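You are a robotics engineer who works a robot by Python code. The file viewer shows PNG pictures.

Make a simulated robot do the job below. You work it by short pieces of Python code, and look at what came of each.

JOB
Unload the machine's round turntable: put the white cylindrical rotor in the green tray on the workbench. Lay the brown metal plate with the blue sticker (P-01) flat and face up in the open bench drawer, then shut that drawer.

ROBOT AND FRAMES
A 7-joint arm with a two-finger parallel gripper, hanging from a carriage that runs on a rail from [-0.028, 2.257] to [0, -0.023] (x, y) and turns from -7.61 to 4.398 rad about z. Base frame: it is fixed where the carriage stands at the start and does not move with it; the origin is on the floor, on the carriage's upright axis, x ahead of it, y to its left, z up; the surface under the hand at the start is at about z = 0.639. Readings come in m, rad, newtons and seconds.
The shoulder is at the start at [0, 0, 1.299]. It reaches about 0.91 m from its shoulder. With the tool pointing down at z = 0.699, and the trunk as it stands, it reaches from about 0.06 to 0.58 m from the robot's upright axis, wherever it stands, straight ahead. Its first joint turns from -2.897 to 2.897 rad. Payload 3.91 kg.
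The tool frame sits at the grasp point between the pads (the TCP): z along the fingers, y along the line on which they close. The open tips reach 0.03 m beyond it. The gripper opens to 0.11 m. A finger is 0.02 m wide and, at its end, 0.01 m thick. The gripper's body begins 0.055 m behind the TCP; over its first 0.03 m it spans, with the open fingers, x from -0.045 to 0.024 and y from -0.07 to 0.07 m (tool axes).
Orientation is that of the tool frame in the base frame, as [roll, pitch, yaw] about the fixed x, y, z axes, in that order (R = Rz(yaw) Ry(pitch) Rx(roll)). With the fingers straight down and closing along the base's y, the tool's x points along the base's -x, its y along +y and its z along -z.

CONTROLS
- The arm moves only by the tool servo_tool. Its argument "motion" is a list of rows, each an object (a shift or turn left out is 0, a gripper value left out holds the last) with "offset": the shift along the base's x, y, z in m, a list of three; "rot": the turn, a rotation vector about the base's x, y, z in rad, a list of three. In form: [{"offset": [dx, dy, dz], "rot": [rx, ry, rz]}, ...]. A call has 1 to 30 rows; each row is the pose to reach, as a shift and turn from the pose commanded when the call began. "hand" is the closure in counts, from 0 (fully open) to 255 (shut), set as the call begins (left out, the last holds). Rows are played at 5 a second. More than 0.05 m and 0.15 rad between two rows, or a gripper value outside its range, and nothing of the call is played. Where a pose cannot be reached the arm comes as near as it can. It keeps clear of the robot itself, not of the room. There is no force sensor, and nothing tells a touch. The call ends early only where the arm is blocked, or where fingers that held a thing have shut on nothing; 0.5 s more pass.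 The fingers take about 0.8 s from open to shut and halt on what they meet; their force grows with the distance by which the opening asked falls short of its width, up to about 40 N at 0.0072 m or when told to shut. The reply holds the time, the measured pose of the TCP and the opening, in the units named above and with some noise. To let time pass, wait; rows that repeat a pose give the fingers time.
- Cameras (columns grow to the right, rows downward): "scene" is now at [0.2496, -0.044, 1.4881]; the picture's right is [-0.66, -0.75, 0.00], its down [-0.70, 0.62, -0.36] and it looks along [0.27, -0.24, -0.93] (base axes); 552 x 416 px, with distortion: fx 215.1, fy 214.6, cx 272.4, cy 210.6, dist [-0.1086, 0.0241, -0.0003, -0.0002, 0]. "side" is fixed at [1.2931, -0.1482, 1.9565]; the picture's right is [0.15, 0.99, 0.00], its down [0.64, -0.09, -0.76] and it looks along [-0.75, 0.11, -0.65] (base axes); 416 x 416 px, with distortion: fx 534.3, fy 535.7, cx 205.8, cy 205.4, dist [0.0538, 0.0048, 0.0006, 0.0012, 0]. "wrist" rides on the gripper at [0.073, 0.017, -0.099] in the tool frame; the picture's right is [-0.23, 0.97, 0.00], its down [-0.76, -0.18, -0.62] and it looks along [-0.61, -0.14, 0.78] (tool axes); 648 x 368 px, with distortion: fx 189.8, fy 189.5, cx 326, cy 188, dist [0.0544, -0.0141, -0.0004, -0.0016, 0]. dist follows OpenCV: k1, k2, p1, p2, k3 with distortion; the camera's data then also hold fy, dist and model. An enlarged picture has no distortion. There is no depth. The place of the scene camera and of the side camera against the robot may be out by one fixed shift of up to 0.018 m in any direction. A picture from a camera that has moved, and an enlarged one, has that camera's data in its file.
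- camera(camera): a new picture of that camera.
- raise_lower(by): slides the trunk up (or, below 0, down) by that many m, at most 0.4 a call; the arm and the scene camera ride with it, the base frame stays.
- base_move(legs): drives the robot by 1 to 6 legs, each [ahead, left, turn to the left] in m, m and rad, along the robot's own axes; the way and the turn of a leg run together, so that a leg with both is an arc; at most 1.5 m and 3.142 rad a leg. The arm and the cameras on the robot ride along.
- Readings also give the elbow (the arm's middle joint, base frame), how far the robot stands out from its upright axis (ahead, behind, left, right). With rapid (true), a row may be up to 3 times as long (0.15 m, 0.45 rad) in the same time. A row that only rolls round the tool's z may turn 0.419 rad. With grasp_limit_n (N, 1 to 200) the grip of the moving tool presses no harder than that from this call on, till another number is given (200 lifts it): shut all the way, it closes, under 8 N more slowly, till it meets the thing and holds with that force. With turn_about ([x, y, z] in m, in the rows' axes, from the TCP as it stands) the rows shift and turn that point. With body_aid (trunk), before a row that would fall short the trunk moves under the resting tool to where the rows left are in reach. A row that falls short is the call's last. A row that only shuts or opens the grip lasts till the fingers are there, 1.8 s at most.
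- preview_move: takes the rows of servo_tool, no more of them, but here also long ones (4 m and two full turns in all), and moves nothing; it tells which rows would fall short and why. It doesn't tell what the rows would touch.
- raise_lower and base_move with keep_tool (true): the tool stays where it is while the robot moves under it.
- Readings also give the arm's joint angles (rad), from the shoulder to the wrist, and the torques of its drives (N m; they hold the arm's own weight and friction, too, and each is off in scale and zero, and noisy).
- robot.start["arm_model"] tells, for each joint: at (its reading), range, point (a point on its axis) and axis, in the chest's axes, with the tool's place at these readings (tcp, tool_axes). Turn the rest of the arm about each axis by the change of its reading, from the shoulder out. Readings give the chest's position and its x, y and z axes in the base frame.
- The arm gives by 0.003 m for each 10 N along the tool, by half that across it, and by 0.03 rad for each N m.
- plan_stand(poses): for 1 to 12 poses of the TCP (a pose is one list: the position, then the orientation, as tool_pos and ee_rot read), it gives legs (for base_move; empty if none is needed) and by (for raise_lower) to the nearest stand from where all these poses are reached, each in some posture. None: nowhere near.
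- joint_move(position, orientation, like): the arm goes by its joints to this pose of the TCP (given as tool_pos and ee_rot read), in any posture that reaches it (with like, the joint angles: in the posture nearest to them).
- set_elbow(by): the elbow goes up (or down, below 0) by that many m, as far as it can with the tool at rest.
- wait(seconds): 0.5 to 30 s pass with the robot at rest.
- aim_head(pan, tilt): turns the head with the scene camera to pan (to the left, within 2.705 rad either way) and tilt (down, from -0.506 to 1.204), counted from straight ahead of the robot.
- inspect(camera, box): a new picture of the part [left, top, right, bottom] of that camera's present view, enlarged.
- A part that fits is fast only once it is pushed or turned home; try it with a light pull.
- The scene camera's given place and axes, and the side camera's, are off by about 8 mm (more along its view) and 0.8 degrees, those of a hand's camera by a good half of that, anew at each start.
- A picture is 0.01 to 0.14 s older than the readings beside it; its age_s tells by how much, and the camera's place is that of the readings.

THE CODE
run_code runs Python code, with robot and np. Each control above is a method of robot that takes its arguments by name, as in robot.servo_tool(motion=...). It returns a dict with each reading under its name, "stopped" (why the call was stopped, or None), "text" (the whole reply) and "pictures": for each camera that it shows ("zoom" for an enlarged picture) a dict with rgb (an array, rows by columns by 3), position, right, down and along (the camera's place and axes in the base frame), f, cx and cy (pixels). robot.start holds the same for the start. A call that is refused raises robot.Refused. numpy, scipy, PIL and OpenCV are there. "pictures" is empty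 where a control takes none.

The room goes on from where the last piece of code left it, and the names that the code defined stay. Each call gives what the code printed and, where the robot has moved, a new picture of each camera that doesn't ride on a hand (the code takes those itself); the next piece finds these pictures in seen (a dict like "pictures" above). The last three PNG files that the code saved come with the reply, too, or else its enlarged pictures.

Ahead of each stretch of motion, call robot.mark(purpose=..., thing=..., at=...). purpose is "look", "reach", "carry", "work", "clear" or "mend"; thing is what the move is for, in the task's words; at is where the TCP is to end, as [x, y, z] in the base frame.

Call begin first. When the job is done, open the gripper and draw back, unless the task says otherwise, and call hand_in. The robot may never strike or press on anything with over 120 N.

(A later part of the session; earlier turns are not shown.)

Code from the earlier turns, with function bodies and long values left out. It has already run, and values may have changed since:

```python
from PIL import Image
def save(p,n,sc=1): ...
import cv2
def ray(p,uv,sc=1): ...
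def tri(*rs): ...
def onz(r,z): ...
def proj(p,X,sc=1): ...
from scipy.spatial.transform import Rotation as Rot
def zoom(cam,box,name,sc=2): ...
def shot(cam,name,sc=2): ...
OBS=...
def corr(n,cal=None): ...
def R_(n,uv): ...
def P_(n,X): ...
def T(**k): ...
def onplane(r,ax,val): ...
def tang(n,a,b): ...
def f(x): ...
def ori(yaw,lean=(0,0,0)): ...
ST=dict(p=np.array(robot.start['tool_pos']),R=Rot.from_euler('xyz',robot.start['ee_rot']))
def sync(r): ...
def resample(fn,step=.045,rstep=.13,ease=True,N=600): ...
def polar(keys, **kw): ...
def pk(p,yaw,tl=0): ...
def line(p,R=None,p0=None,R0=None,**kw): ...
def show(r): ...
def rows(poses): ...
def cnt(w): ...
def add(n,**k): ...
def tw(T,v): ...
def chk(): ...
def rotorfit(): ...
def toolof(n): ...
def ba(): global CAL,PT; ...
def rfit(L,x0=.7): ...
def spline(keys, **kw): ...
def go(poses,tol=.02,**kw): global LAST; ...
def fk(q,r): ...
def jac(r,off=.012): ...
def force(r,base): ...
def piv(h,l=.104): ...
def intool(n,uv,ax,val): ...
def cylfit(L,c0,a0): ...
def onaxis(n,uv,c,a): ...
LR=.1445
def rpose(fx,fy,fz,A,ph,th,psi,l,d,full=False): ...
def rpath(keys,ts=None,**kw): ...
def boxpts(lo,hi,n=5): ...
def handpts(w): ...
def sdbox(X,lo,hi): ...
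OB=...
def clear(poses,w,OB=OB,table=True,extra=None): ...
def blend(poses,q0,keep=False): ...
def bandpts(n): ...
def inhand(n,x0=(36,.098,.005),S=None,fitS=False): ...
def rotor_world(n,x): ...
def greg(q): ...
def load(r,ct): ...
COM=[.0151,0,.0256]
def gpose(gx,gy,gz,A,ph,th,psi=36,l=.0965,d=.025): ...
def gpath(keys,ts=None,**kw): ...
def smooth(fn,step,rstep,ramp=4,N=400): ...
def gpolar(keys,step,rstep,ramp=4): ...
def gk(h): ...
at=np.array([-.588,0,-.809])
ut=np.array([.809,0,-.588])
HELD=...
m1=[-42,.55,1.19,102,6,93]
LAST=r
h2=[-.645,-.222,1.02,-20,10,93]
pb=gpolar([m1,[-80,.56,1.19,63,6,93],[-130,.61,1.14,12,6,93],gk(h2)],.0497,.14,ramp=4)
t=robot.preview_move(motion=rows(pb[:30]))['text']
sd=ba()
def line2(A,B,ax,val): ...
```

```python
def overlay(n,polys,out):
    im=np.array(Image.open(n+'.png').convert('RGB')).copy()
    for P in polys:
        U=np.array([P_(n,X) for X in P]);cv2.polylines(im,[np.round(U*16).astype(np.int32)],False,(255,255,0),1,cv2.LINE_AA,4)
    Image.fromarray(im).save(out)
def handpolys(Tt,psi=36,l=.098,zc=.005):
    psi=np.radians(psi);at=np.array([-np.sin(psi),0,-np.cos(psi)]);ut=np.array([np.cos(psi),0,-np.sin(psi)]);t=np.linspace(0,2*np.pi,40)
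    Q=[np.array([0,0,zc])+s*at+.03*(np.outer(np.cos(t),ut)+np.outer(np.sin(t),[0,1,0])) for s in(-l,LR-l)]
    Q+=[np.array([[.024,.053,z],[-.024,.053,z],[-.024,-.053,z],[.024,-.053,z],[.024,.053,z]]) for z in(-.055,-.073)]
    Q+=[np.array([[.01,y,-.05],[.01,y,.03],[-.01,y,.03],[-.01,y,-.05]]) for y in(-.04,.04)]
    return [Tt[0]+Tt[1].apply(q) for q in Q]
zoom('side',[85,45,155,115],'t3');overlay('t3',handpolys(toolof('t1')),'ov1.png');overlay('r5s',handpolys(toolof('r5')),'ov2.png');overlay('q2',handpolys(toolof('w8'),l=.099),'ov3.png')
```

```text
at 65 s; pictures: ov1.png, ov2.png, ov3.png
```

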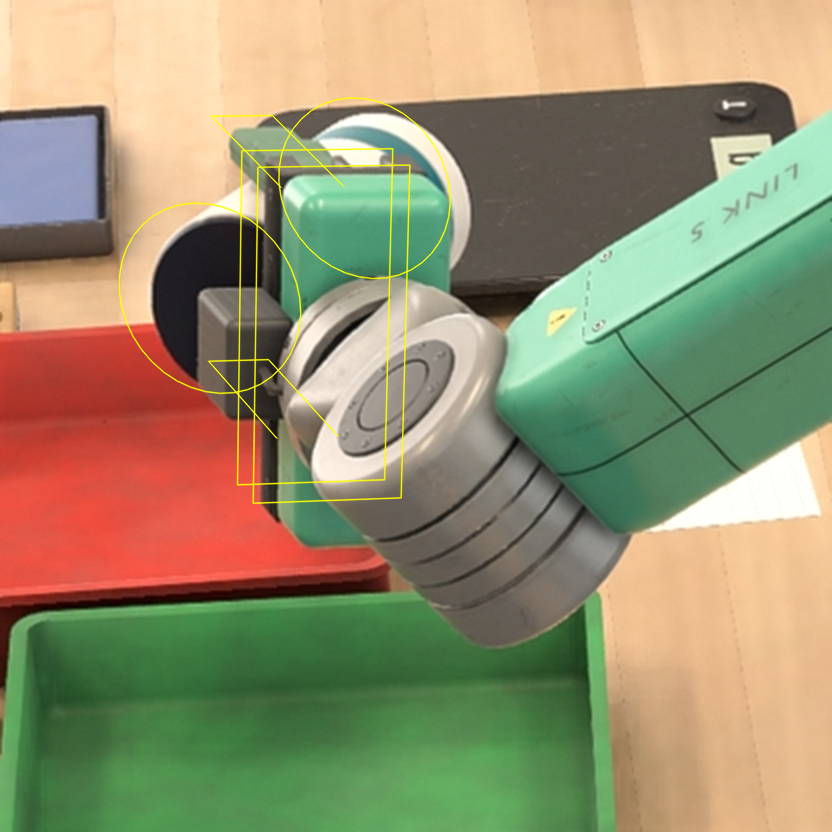

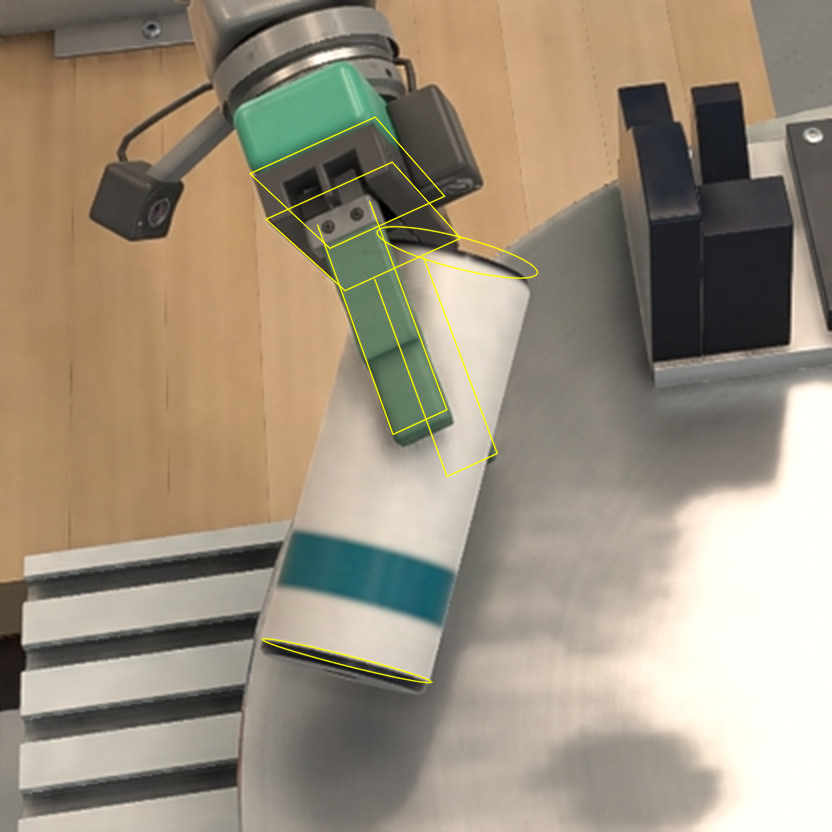

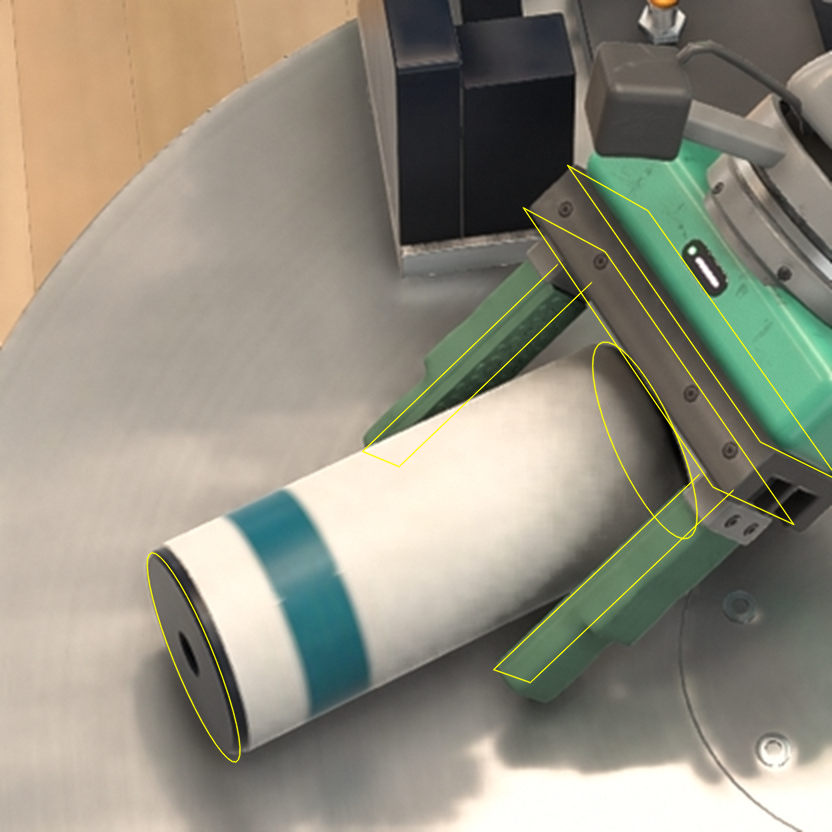

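```python
LR=.14
HELD=np.array([np.array([0,0,.005])+s*at+.03*(np.cos(t)*ut+np.sin(t)*np.array([0,1,0])) for s in np.linspace(-.1,.04,8) for t in np.linspace(0,6.28,32)])
OB.update(tE=([-.558,-.34,.8],[-.548,-.13,.846]),tW=([-.757,-.34,.8],[-.745,-.13,.846]),tN=([-.757,-.14,.8],[-.548,-.13,.846]),tS=([-.757,-.34,.8],[-.548,-.329,.846]))
ST['p']=ST['p']+[.004,-.001,0]
def tog(k):
    p,R=rpose(*k);return list(p+R.apply([0,0,.005]))+list(k[3:6])
hn=list(ST['p']+ST['R'].apply([0,0,.005]))+[-20,10,93]
t0=[-.706,-.207,.803,-20,31,90,36,.1,.025];ta=list(t0);ta[2]=.822
t1=[-.709,-.229,.803,-8,33,45,36,.1,.025];t2=[-.710,-.250,.803,4,33,0,36,.1,.025];t3=[-.720,-.250,.805,4,0,0,54,.0954,.0146]
pa=smooth(lambda t:gpose(*(np.array(hn)*(1-t)+np.array(tog(ta))*t)),.018,.06,ramp=2)
pa+=[rpose(*(t0[:2]+[z]+t0[3:])) for z in(.818,.814,.811,.808,.8055,.803)]
clear(pa,.06,extra=HELD)
pc=rpath([t0,t1,t2,t3],step=.02,rstep=.15,ease=False);clear(pc,.06,extra=HELD)
t=robot.preview_move(motion=rows(pa[1::2]+pc))['text'];print(t)
if 'every row' in t:
    r=go(pa);print(ST['p'],ST['R'].as_euler('xyz'),load(r,COM))
    shot('wrist','w10');rotor_world('w10',[36,.1,.005,0]);zoom('side',[70,55,155,140],'u1')
```

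```text
{'tW': (0.0072, 'held', 14), 'tE': (0.0095, 'body', 14), 'tN': (0.0204, 'cam', 14), 'grey': (0.0351, 'body', 14)} reach 0.591
{'grey': (0.0431, 'motor', 14), 'tE': (0.0133, 'held', 14), 'tN': (0.0356, 'cam', 0), 'tW': (0.0048, 'held', 4), 'tS': (0.0375, 'fing', 14)} reach 0.652
every row is in reach
{'stopped': None, 'time': 68.6, 'tool_pos': [-0.6328, -0.2269, 0.8843], 'ee_rot': [-2.02, 0.309, 1.775], 'gripper_width': 0.0594, 'joint angles': [2.625, 1.321, -2.222, 1.367, -0.23, -0.763, 0.885], 'joint torques': [0.61, 51.71, 24.9, -2.23, -5.39, -3.49, -0.39], 'elbow': [-0.3332, 0.0725, 1.1906], 'chest position': [0.0007, -0.0001, 1.2988]}
[-0.6357 -0.2295  0.8823] [-2.0233  0.3076  1.7787] (array([-4.8252, -3.7351, 32.3547]), array([38.7, 39.8, 34.7, 24.7]))
foot [-0.7054 -0.2069  0.8053] A -20.09604328639497 phi 30.810310204177256
at 69 s; pictures: scene, side, w10.png, u1.png
```

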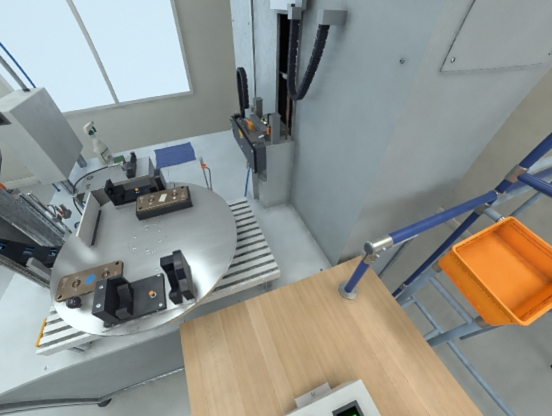

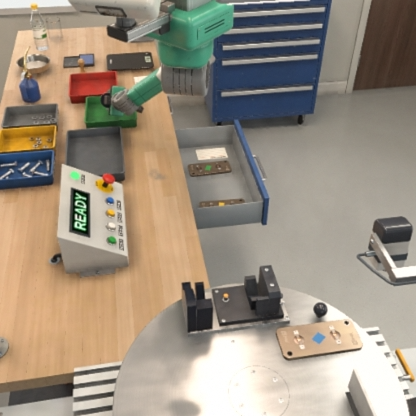

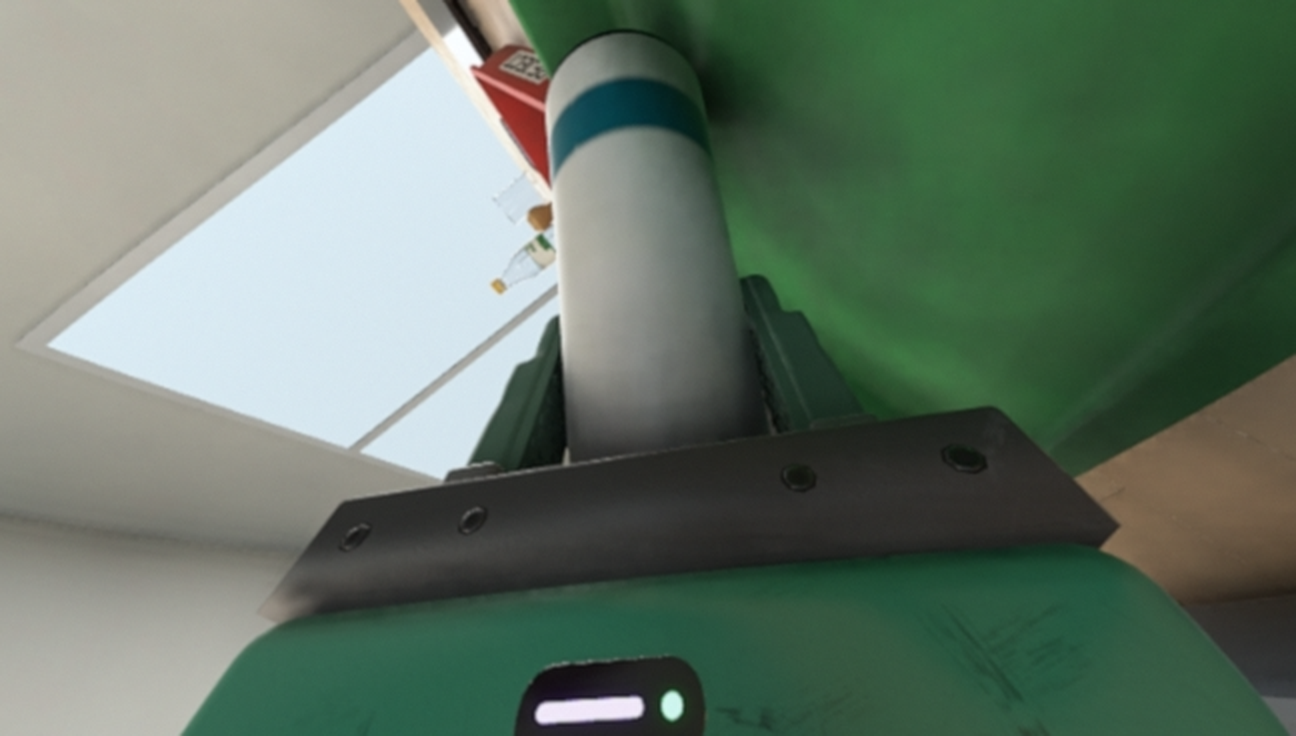

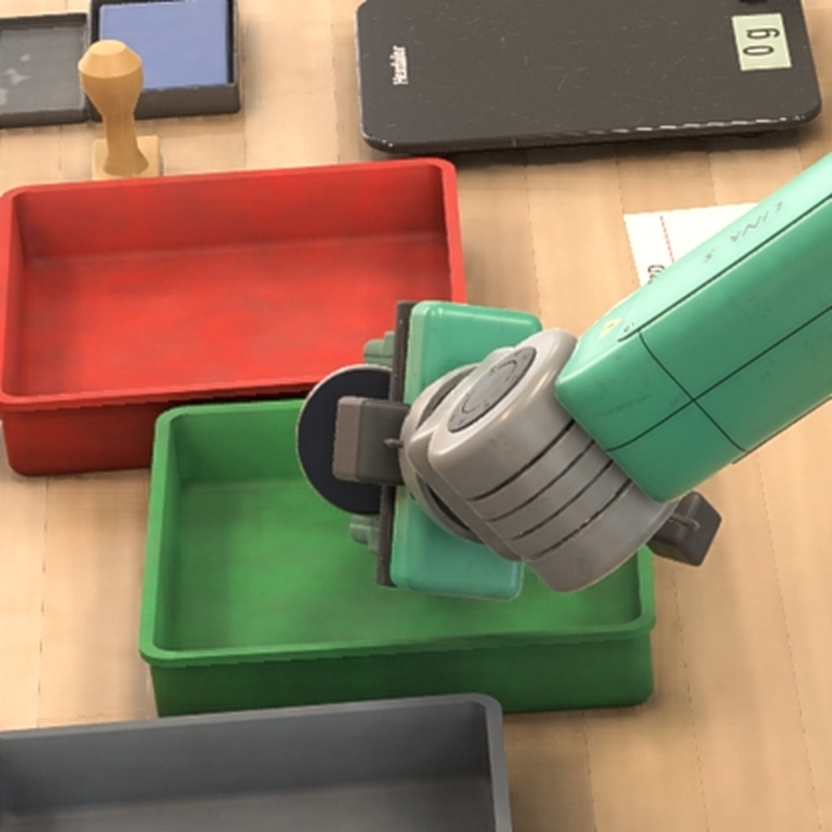

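```python
rr=dict(LAST);rr['joint angles']=[2.704,1.471,-2.173,1.627,-0.358,-1.072,0.775];rr['joint torques']=[0.49,51.03,29.39,-2.76,-7.8,-4.19,-0.45];print('air',load(rr,COM))
r=go([rpose(*(t0[:2]+[z]+t0[3:])) for z in(.8015,.800)]);print(ST['p'],load(r,COM))
shot('wrist','w11');rotor_world('w11',[36,.1,.005,0])
```

```text
air (array([-7.6197, -5.7561, 35.3348]), array([39.7, 43.4, 38.2, 25.3]))
{'stopped': None, 'time': 69.3, 'tool_pos': [-0.6342, -0.2271, 0.8826], 'ee_rot': [-2.011, 0.301, 1.78], 'gripper_width': 0.0594, 'joint angles': [2.623, 1.314, -2.222, 1.363, -0.244, -0.773, 0.887], 'joint torques': [0.66, 45.43, 21.37, -3.12, -4.02, -3.0, -0.14], 'elbow': [-0.3337, 0.0701, 1.1884], 'chest position': [0.0005, -0.0002, 1.2988]}
[-0.6357 -0.2295  0.8793] (array([-9.1524, -3.9999, 20.8814]), array([27.7, 31. , 50. , 19.9]))
foot [-0.7053 -0.207   0.8036] A -20.141878981848773 phi 30.215224023336614
at 69 s; pictures: scene, side, w11.png
```

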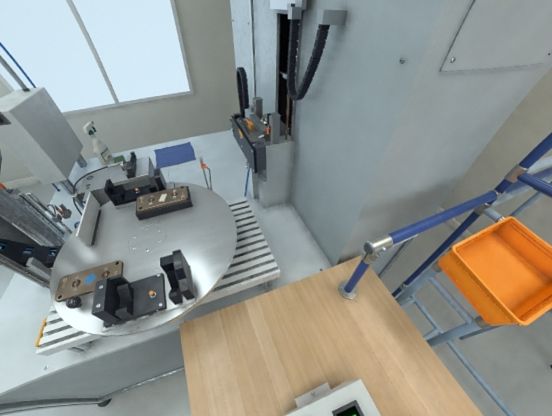

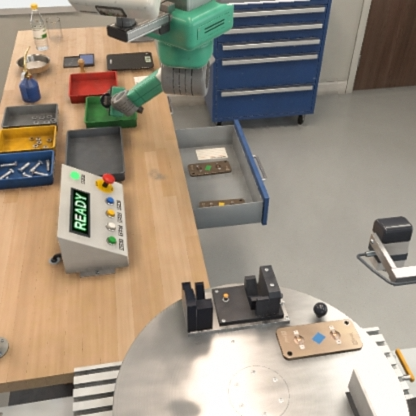

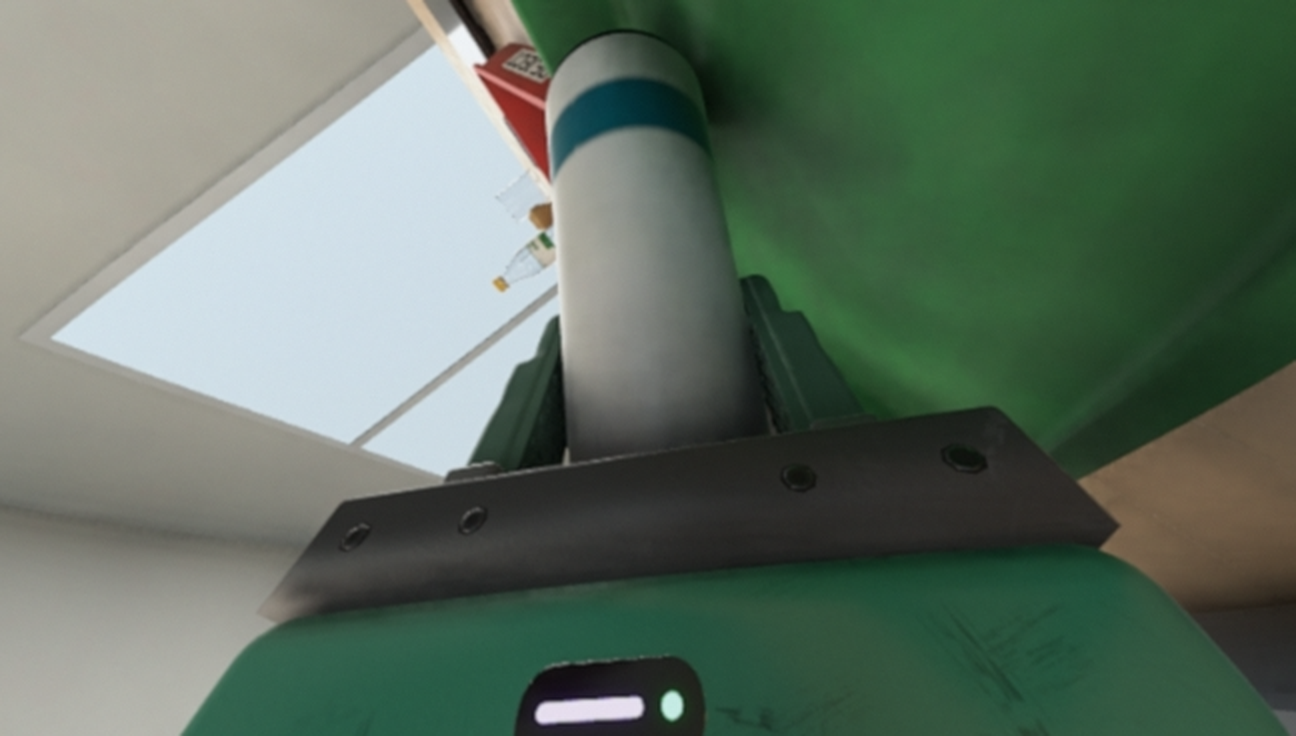

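```python
t0[2]=.800;t1=[-.709,-.229,.800,-8,32,45,36,.1,.025];t2=[-.711,-.250,.8005,4,30,0,36,.1,.025]
pp=rpath([t0,t1,t2],step=.008,rstep=.075);print(len(pp));clear(pp,.06,extra=HELD)
t=robot.preview_move(motion=rows(pp))['text'];print(t)
if 'every row' in t:
    r=go(pp);print(ST['p'],ST['R'].as_euler('xyz'),load(r,COM))
    shot('wrist','w12');rotor_world('w12',[36,.1,.005,0]);zoom('side',[70,55,155,140],'u2')
```

```text
27
{'grey': (0.0349, 'body', 0), 'tE': (0.008, 'body', 0), 'tN': (0.0201, 'cam', 0), 'tW': (0.0048, 'held', 14), 'tS': (0.0421, 'fing', 23)} reach 0.647
every row is in reach
{'stopped': None, 'time': 75.2, 'tool_pos': [-0.6337, -0.2437, 0.8872], 'ee_rot': [3.136, -0.437, -3.067], 'gripper_width': 0.0595, 'joint angles': [2.358, 1.518, -2.227, 1.075, 1.361, -0.761, -1.913], 'joint torques': [2.18, 47.23, 11.32, -6.18, -1.62, -0.11, 0.12], 'elbow': [-0.3537, -0.0172, 1.2563], 'chest position': [0.0013, 0.0005, 1.2979]}
[-0.6375 -0.2449  0.881 ] [-3.1416 -0.4189 -3.0718] (array([ 3.5977,  4.5325, 21.6825]), array([20.6, 12.8, 19.1, -8.7]))
foot [-0.7075 -0.2496  0.8082] A 4.146107567467136 phi 28.93110750504244
at 75 s; pictures: scene, side, w12.png, u2.png
```

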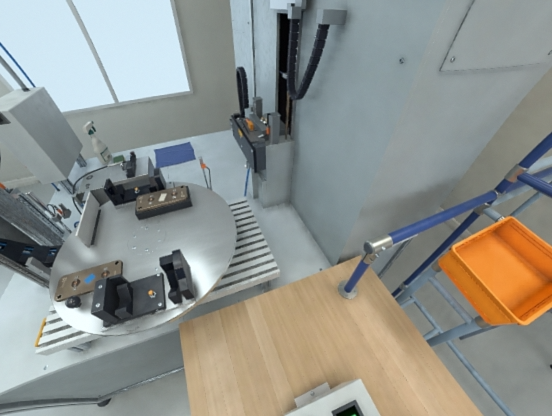

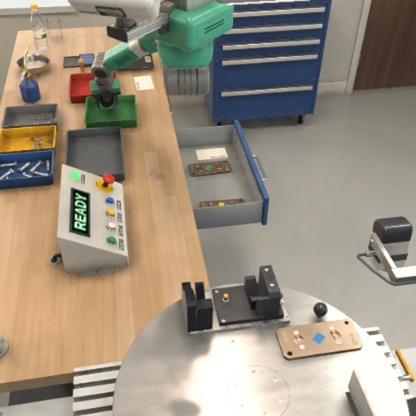

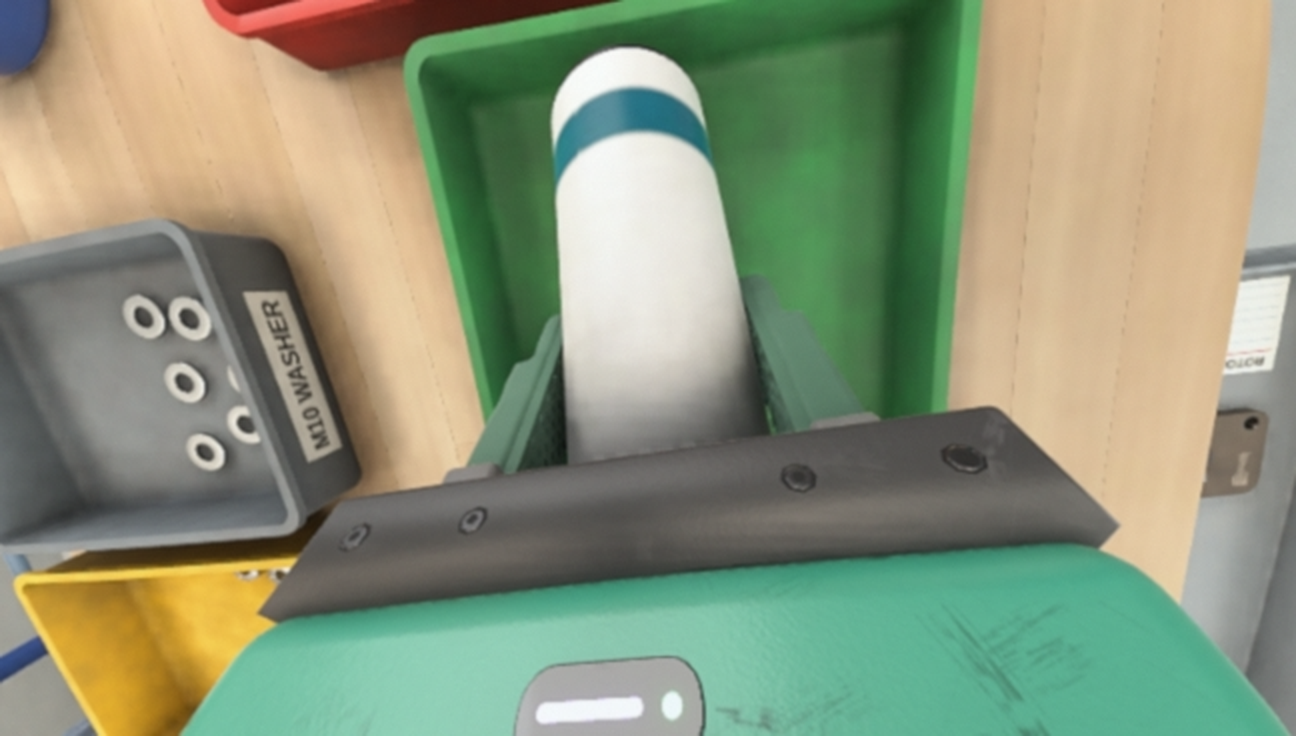

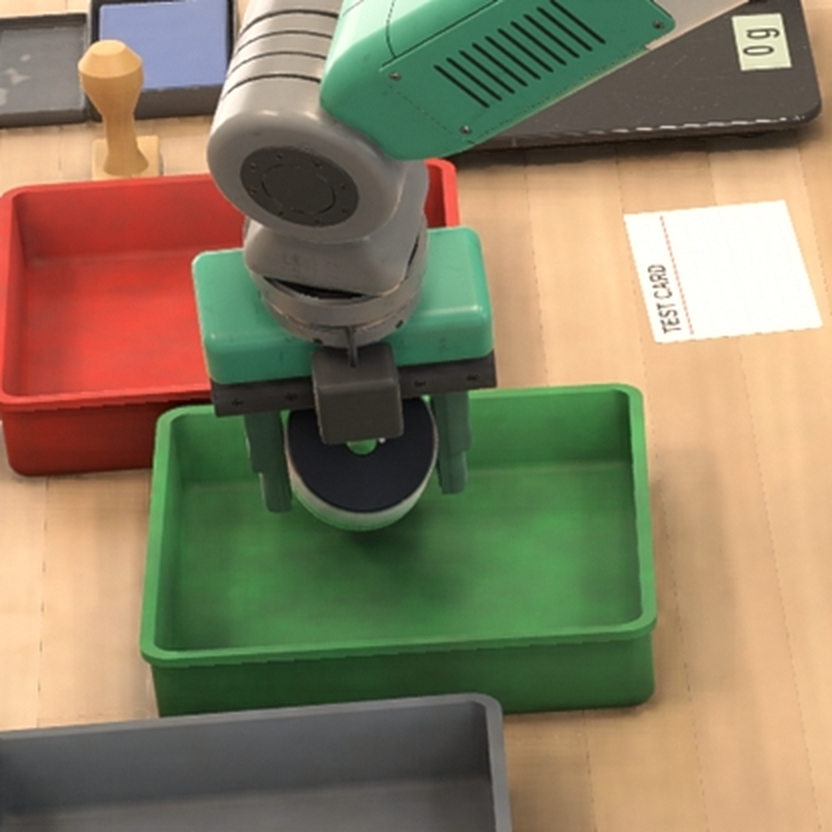

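```python
print(onz(R_('w12',(520,43)),.841),onz(R_('w12',(520,92)),.803),onz(R_('w12',(800,49)),.803))
t3=[-.721,-.250,.798,4,0,0,54,.0946,.017];t25=[-.720,-.250,.7985,4,3,0,53,.095,.0175]
pp=rpath([t2,t25],step=.008,rstep=.05)+[rpose(*((np.array(t25)+np.array(t3))/2)),rpose(*t3)];clear([(p+[.004,0,.005],R) for p,R in pp],.06)
r=go(pp);print(ST['p'],ST['R'].as_euler('xyz'),load(r,COM))
shot('wrist','w13');rotor_world('w13',[54,.0946,.013,0]);zoom('side',[70,55,155,140],'u3')
```

```text
[-0.7486 -0.2843  0.841 ] [-0.7519 -0.3009  0.803 ] [-0.7464 -0.1755  0.803 ]
{'tS': (0.0372, 'fing', 8), 'tE': (0.0193, 'motor', 9), 'tN': (0.0533, 'body', 9), 'grey': (0.0402, 'motor', 9)} reach 0.64
{'stopped': None, 'time': 77.5, 'tool_pos': [-0.6147, -0.2419, 0.8423], 'ee_rot': [3.13, -0.654, -3.063], 'gripper_width': 0.0598, 'joint angles': [2.407, 1.403, -2.231, 1.203, 0.768, -0.775, -1.45], 'joint torques': [0.99, 48.0, 15.64, -5.09, -2.88, -0.69, 0.13], 'elbow': [-0.347, -0.0036, 1.2175], 'chest position': [0.0004, 0.0017, 1.3005]}
[-0.619  -0.2429  0.8385] [-3.1416 -0.6283 -3.0718] (array([ 0.8639,  1.1364, 25.5078]), array([25.8, 25.4, 26.1, 27.8]))
foot [-0.7164 -0.2498  0.8029] A 4.172290537641113 phi -1.465714677162814
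at 78 s; pictures: scene, side, w13.png, u3.png
```

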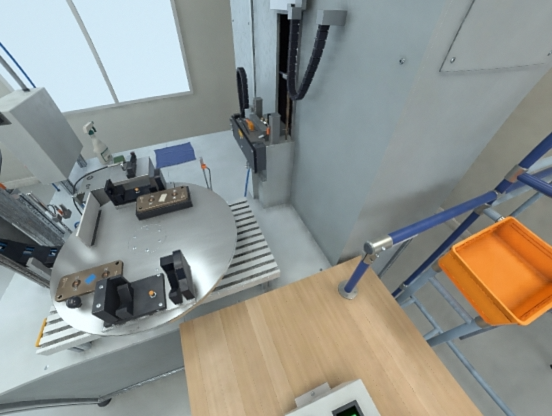

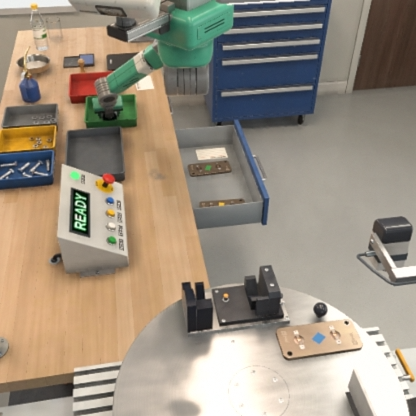

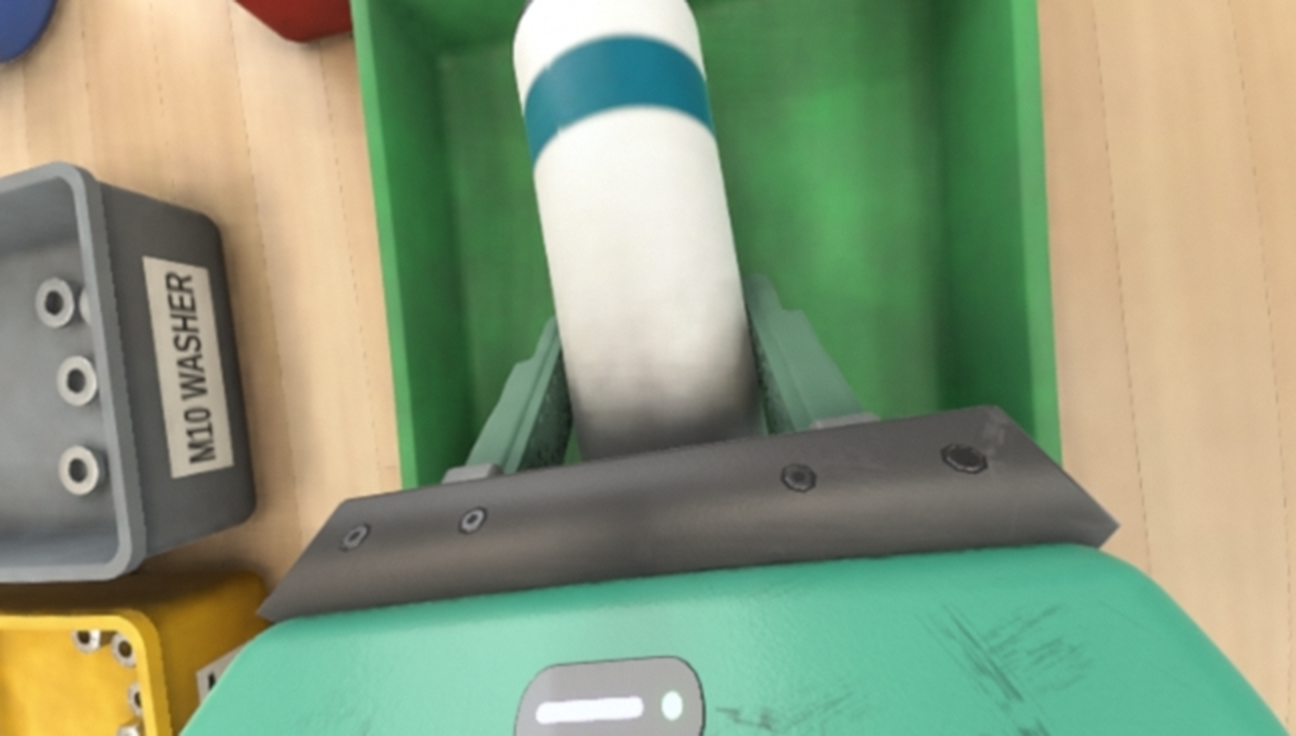

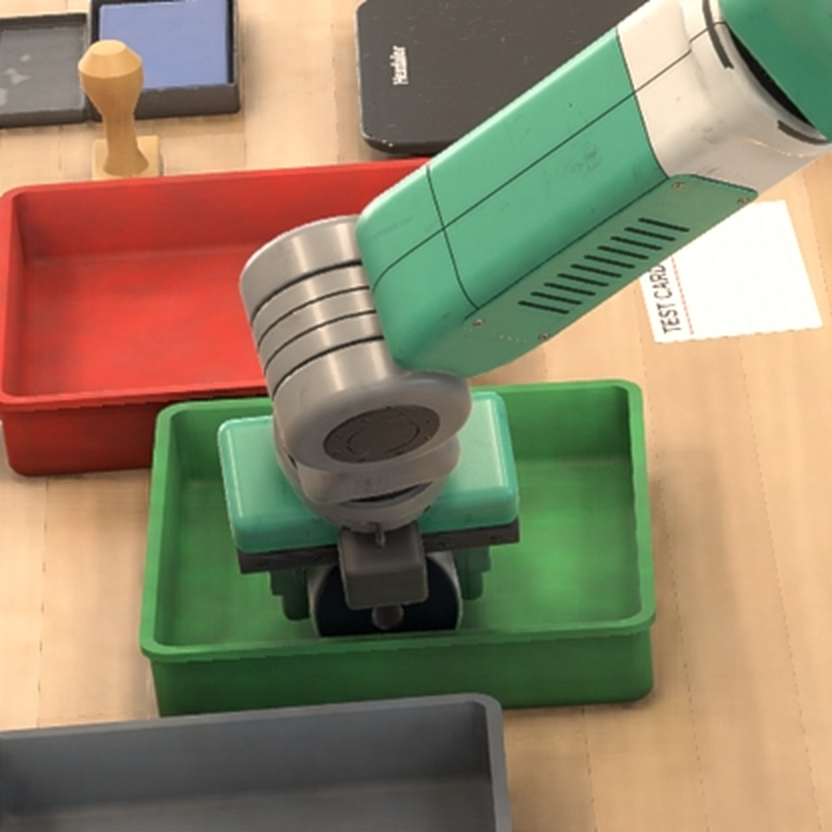

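```python
for i in range(3):
    P0=ST['p'].copy();r=go([(P0+[0,0,-d],ST['R']) for d in(.002,.004,.005)]);f=load(r,COM);print(f)
    if f[0][2]<15: break
if f[0][2]<15:
    robot.mark(purpose='clear',thing='white cylindrical rotor',at=[-.57,-.24,.97])
    P0=ST['p'].copy()
    pp=[(P0,ST['R'])]*2+line([-.57,-.24,.97],ori(np.radians(184))*Rot.from_rotvec([0,np.radians(20),0]),step=.03)
    print((pp[-1][1]*ST['R'].inv()).magnitude())
    r=go(pp,hand=cnt(.094))
    shot('wrist','w14');zoom('side',[70,55,155,140],'u4');zoom('side',[265,285,375,385],'u5')
```

```text
{'stopped': None, 'time': 78.3, 'tool_pos': [-0.6161, -0.2418, 0.8377], 'ee_rot': [3.13, -0.654, -3.061], 'gripper_width': 0.0596, 'joint angles': [2.402, 1.393, -2.232, 1.187, 0.763, -0.768, -1.449], 'joint torques': [1.27, 47.2, 15.12, -4.84, -2.97, -0.55, 0.19], 'elbow': [-0.3464, -0.0051, 1.2161], 'chest position': [0.0003, 0.0016, 1.3006]}
(array([ 0.1904,  0.7597, 23.9503]), array([24.4, 24.1, 24. , 21. ]))
{'stopped': None, 'time': 79.1, 'tool_pos': [-0.6165, -0.2421, 0.8377], 'ee_rot': [3.126, -0.654, -3.063], 'gripper_width': 0.0596, 'joint angles': [2.4, 1.393, -2.232, 1.183, 0.768, -0.77, -1.454], 'joint torques': [0.0, 36.69, 11.33, -4.36, -2.06, -0.02, 0.3], 'elbow': [-0.3474, -0.0039, 1.2137], 'chest position': [0.0, 0.0018, 1.3007]}
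(array([-6.6024, -2.3883,  4.5296]), array([ 7.5, 11. , 20.1, -5. ]))
0.2792526803190927
{'stopped': None, 'time': 82.4, 'tool_pos': [-0.5721, -0.2397, 0.9707], 'ee_rot': [-3.139, -0.353, -3.07], 'gripper_width': 0.0946, 'joint angles': [2.534, 1.686, -2.075, 1.475, 1.363, -0.962, -1.815], 'joint torques': [0.05, 30.65, 10.54, -2.55, -0.41, 0.0, 0.1], 'elbow': [-0.3537, 0.043, 1.3169], 'chest position': [0.0002, 0.0003, 1.2954]}
at 82 s; pictures: scene, side, w14.png, u4.png, u5.png
```

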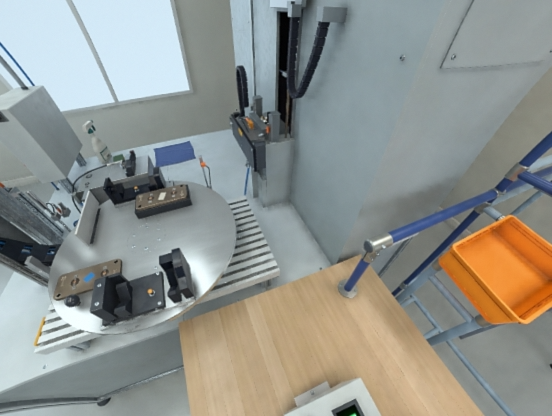

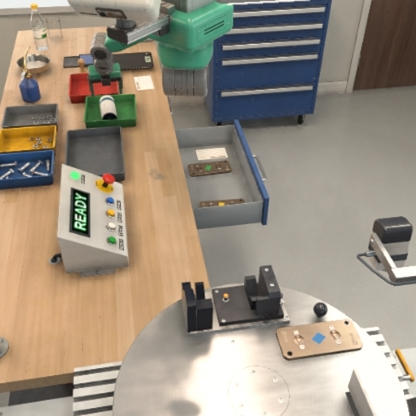

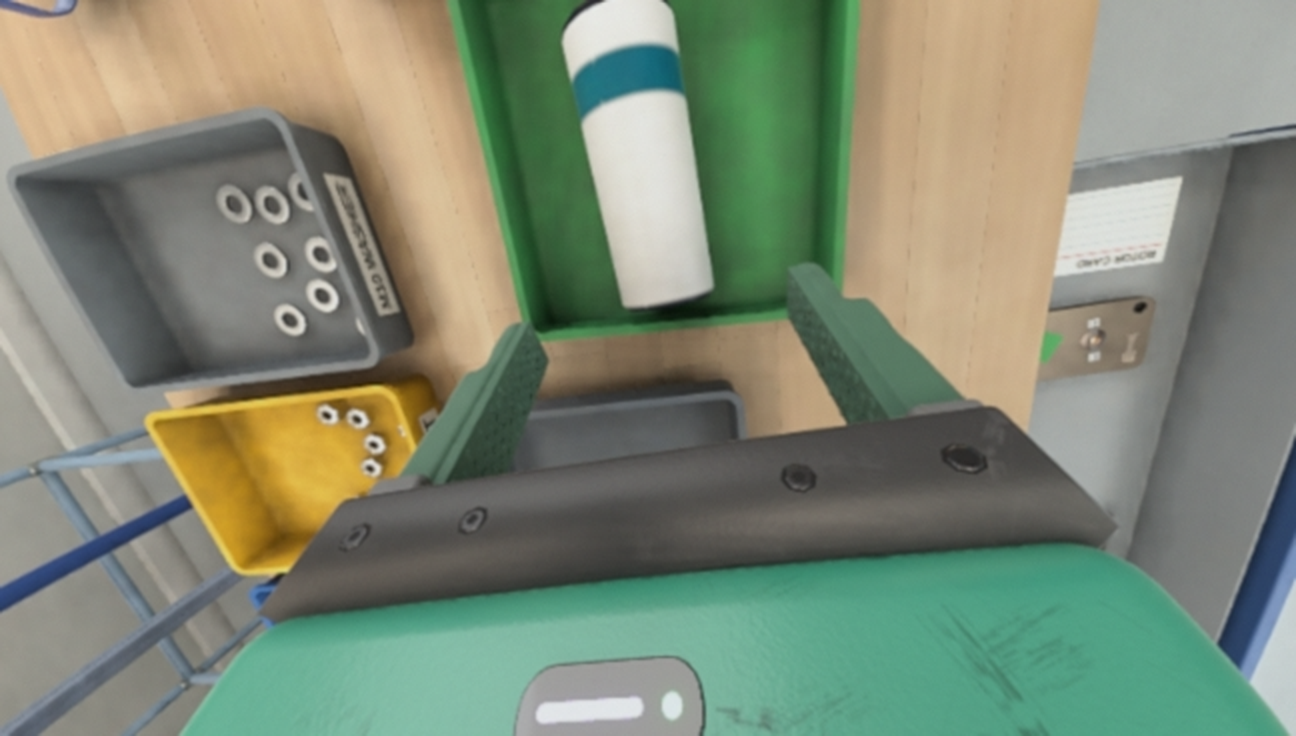

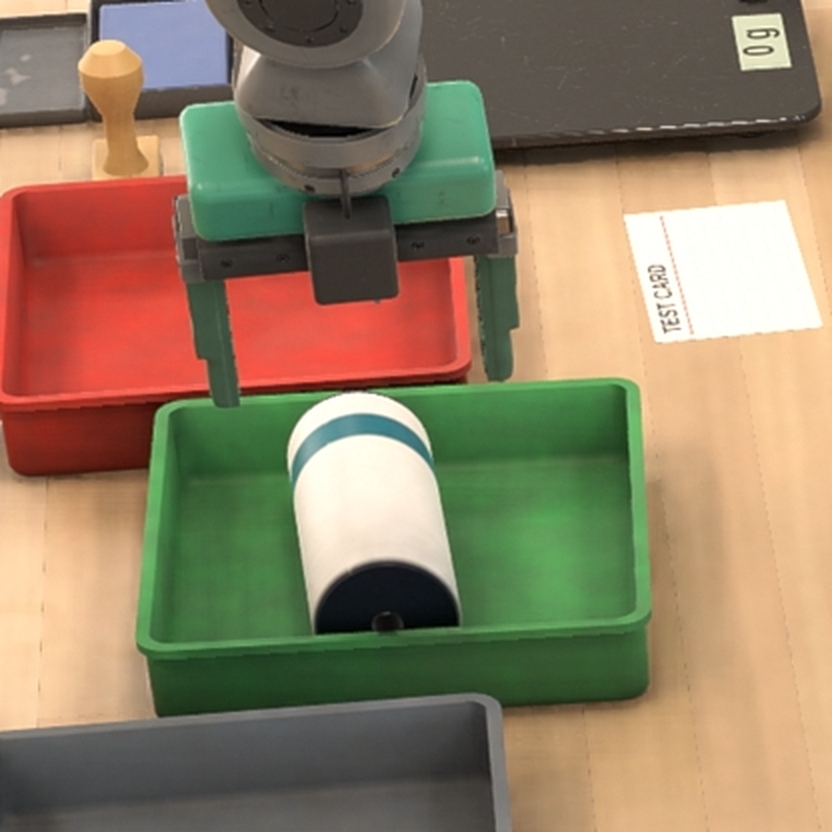

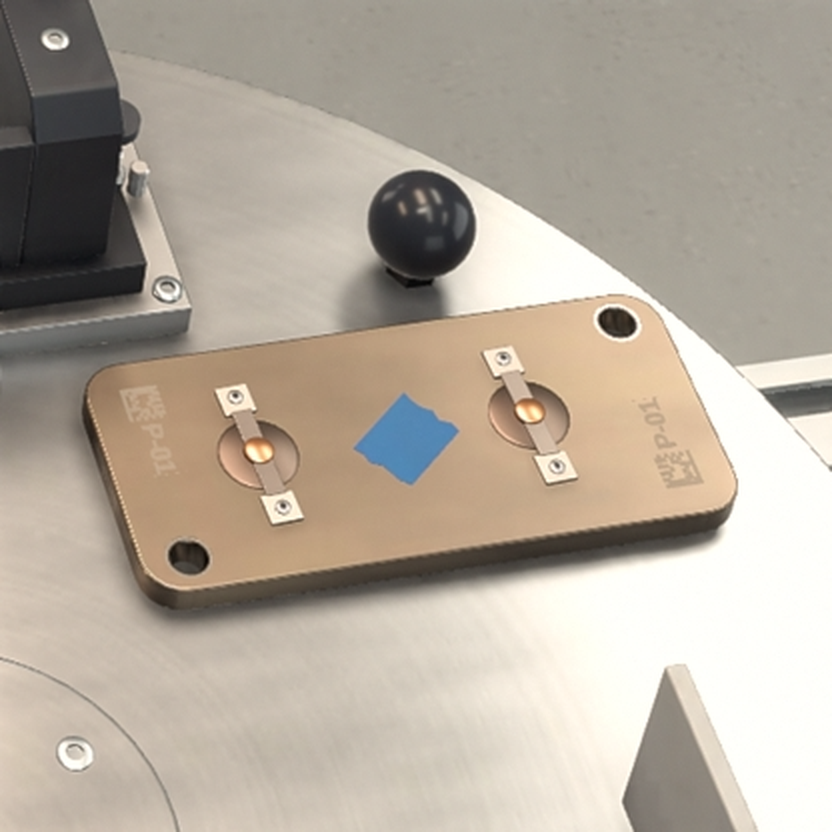

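```python
E={k:[onz(R_('u5',uv),.9888)[:2] for uv in v] for k,v in dict(xm=[(150,357),(590,298)],xp=[(220,585),(680,514)],ym=[(88,405),(135,555)],yp=[(668,330),(730,465)]).items()};print(E)
print((onz(R_('u5',(188,555)),.9888)+onz(R_('u5',(617,322)),.9888))/2,onz(R_('u5',(421,223)),.999))
sync(LAST)
pa=polar([pk(ST['p'],184,20),[-146,.545,1.09,190,13],[-128,.49,1.16,195,8]],step=.045,rstep=.14);clear(pa,.094)
print((ori(np.radians(184))*Rot.from_rotvec([0,np.radians(20),0])*ST['R'].inv()).magnitude())
# q7 must go from -1.8 to about -0.85: yaw relative to azimuth from 341 to 254 deg
pa=polar([pk(ST['p'],184,20),[-146,.545,1.09,172,12],[-128,.49,1.16,160,4]],step=.045,rstep=.14);clear(pa,.094)
t=robot.preview_move(motion=rows(pa))['text'];print(len(pa),t)
if 'every row' in t:
    robot.mark(purpose='reach',thing='brown metal plate with the blue sticker (P-01)',at=[.6495,.194,1.01])
    r=go(pa)
    if r['stopped'] is None and r['elbow'][2]>1.1:
        r=robot.base_move(legs=[[0,0,1.95]]);show(r);sync(r);LAST=r;print(r['robot x, y, heading'])
```

```text
{'xm': [array([0.6132, 0.1376]), array([0.6117, 0.2698])], 'xp': [array([0.6898, 0.1364]), array([0.6865, 0.2688])], 'ym': [array([0.6267, 0.1158]), array([0.677, 0.116])], 'yp': [array([0.626 , 0.2881]), array([0.6731, 0.2886])]}
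[0.6502 0.2025 0.9888] [0.5857 0.2257 0.999 ]
{} reach 0.563
0.005342177678504262
{} reach 0.564
11 every row is in reach
{'stopped': None, 'time': 85.1, 'tool_pos': [-0.3042, -0.3843, 1.1588], 'ee_rot': [-3.142, -0.068, 2.792], 'gripper_width': 0.0946, 'joint angles': [2.297, 1.876, -1.637, 1.819, 1.796, -1.475, -0.967], 'joint torques': [0.46, 24.95, 11.94, -2.96, 0.0, -0.14, 0.08], 'elbow': [-0.3414, -0.0471, 1.3988], 'chest position': [0.0002, 0.0003, 1.2953]}
{'stopped': None, 'time': 90.0, 'tool_pos': [0.4681, -0.1403, 1.1594], 'ee_rot': [-3.14, -0.064, -1.545], 'gripper_width': 0.0946, 'joint angles': [2.299, 1.874, -1.635, 1.817, 1.798, -1.475, -0.969], 'joint torques': [0.37, 24.65, 11.95, -2.71, 0.02, -0.15, 0.08], 'elbow': [0.1659, -0.2977, 1.3989], 'chest position': [0.0002, 0.0004, 1.2953]}
[0.0013, -0.0015, 1.136]
at 90 s; pictures: scene, side
```

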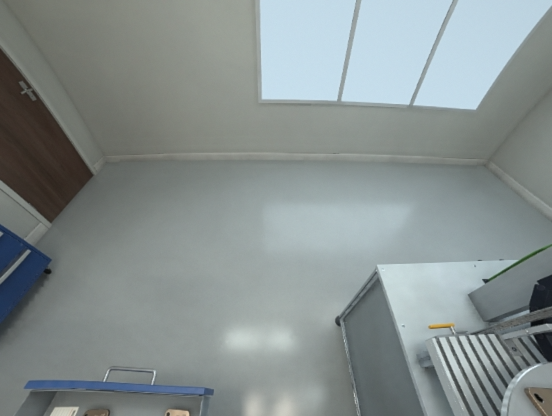

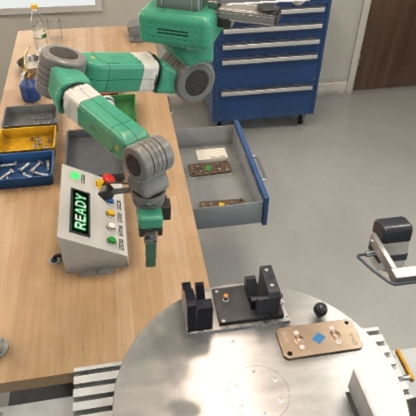

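```python
Rp=Rot.from_rotvec([0,0,np.radians(1.05)])*ori(-np.pi/2,[np.radians(10),0,0]);zp=Rp.apply([0,0,1])
GP=np.array([.6503,.2,.9807])-.03*zp;print(GP,zp)
pre=GP-.04*zp+[0,-.004,0]
pa=spline([([.585,.0,1.15],Rp),([.655,.105,1.108],Rp),(pre,Rp)],step=.035);clear(pa,.094)
clear(line(GP,Rp,pre,Rp,step=.005),.092)
t=robot.preview_move(motion=rows(pa+[(GP,Rp)]))['text'];print(len(pa),t)
```

```text
[0.6504 0.1948 1.0102] [-0.0032  0.1736 -0.9848]
{'fixL': (0.0429, 'fing', 5), 'fixR': (0.0108, 'fing', 10), 'fixbase': (0.0241, 'fing', 12), 'cable': (0.0226, 'wrist', 13), 'ball': (0.0147, 'fing', 13), 'divider': (0.0497, 'fing', 13), 'table': (0.0409, 'fing', 13), 'reader': (0.0395, 'wrist', 13)} reach 0.669
{'fixbase': (0.0247, 'fing', 6), 'fixR': (0.0265, 'body', 5), 'ball': (0.0021, 'fing', 10), 'divider': (0.0471, 'fing', 10), 'table': (0.0015, 'fing', 10), 'reader': (0.0365, 'wrist', 6), 'cable': (0.0236, 'wrist', 0)} reach 0.675
14 every row is in reach
at 90 s; pictures: scene, side
```

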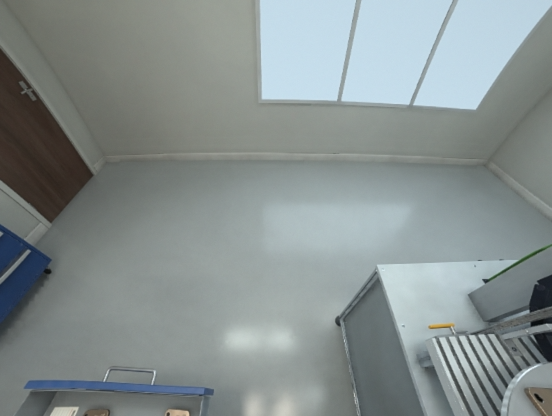

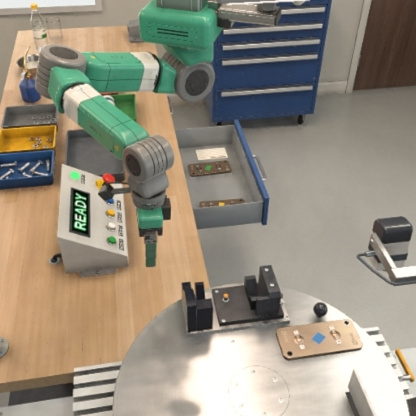

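```python
pa=spline([([.592,-.01,1.152],Rp),([.662,.105,1.112],Rp),(pre,Rp)],step=.033);clear(pa,.094)
r=go(pa,hand=cnt(.091))
zoom('wrist',[230,40,450,230],'v1');zoom('side',[255,215,416,375],'v2');zoom('side',[270,290,365,370],'v3');print(ST['p'],toolof('v1')[0])
```

```text
{'fixL': (0.0446, 'fing', 6), 'fixR': (0.0169, 'fing', 12), 'fixbase': (0.0246, 'fing', 13), 'cable': (0.0215, 'wrist', 13), 'ball': (0.0147, 'fing', 14), 'divider': (0.0497, 'fing', 14), 'table': (0.0409, 'fing', 14), 'reader': (0.0395, 'wrist', 14)} reach 0.671
{'stopped': None, 'time': 93.4, 'tool_pos': [0.6493, 0.1837, 1.0489], 'ee_rot': [3.138, 0.169, -1.551], 'gripper_width': 0.0908, 'joint angles': [1.318, 1.562, -1.71, 0.841, 1.801, -1.367, -0.962], 'joint torques': [0.77, 35.61, 8.79, -1.43, 0.19, 0.03, 0.16], 'elbow': [0.3554, -0.0277, 1.2848], 'chest position': [-0.0001, 0.0005, 1.2939]}
[0.6505 0.1838 1.0496] [0.6501 0.1855 1.0508]
at 93 s; pictures: scene, side, v1.png, v2.png, v3.png
```

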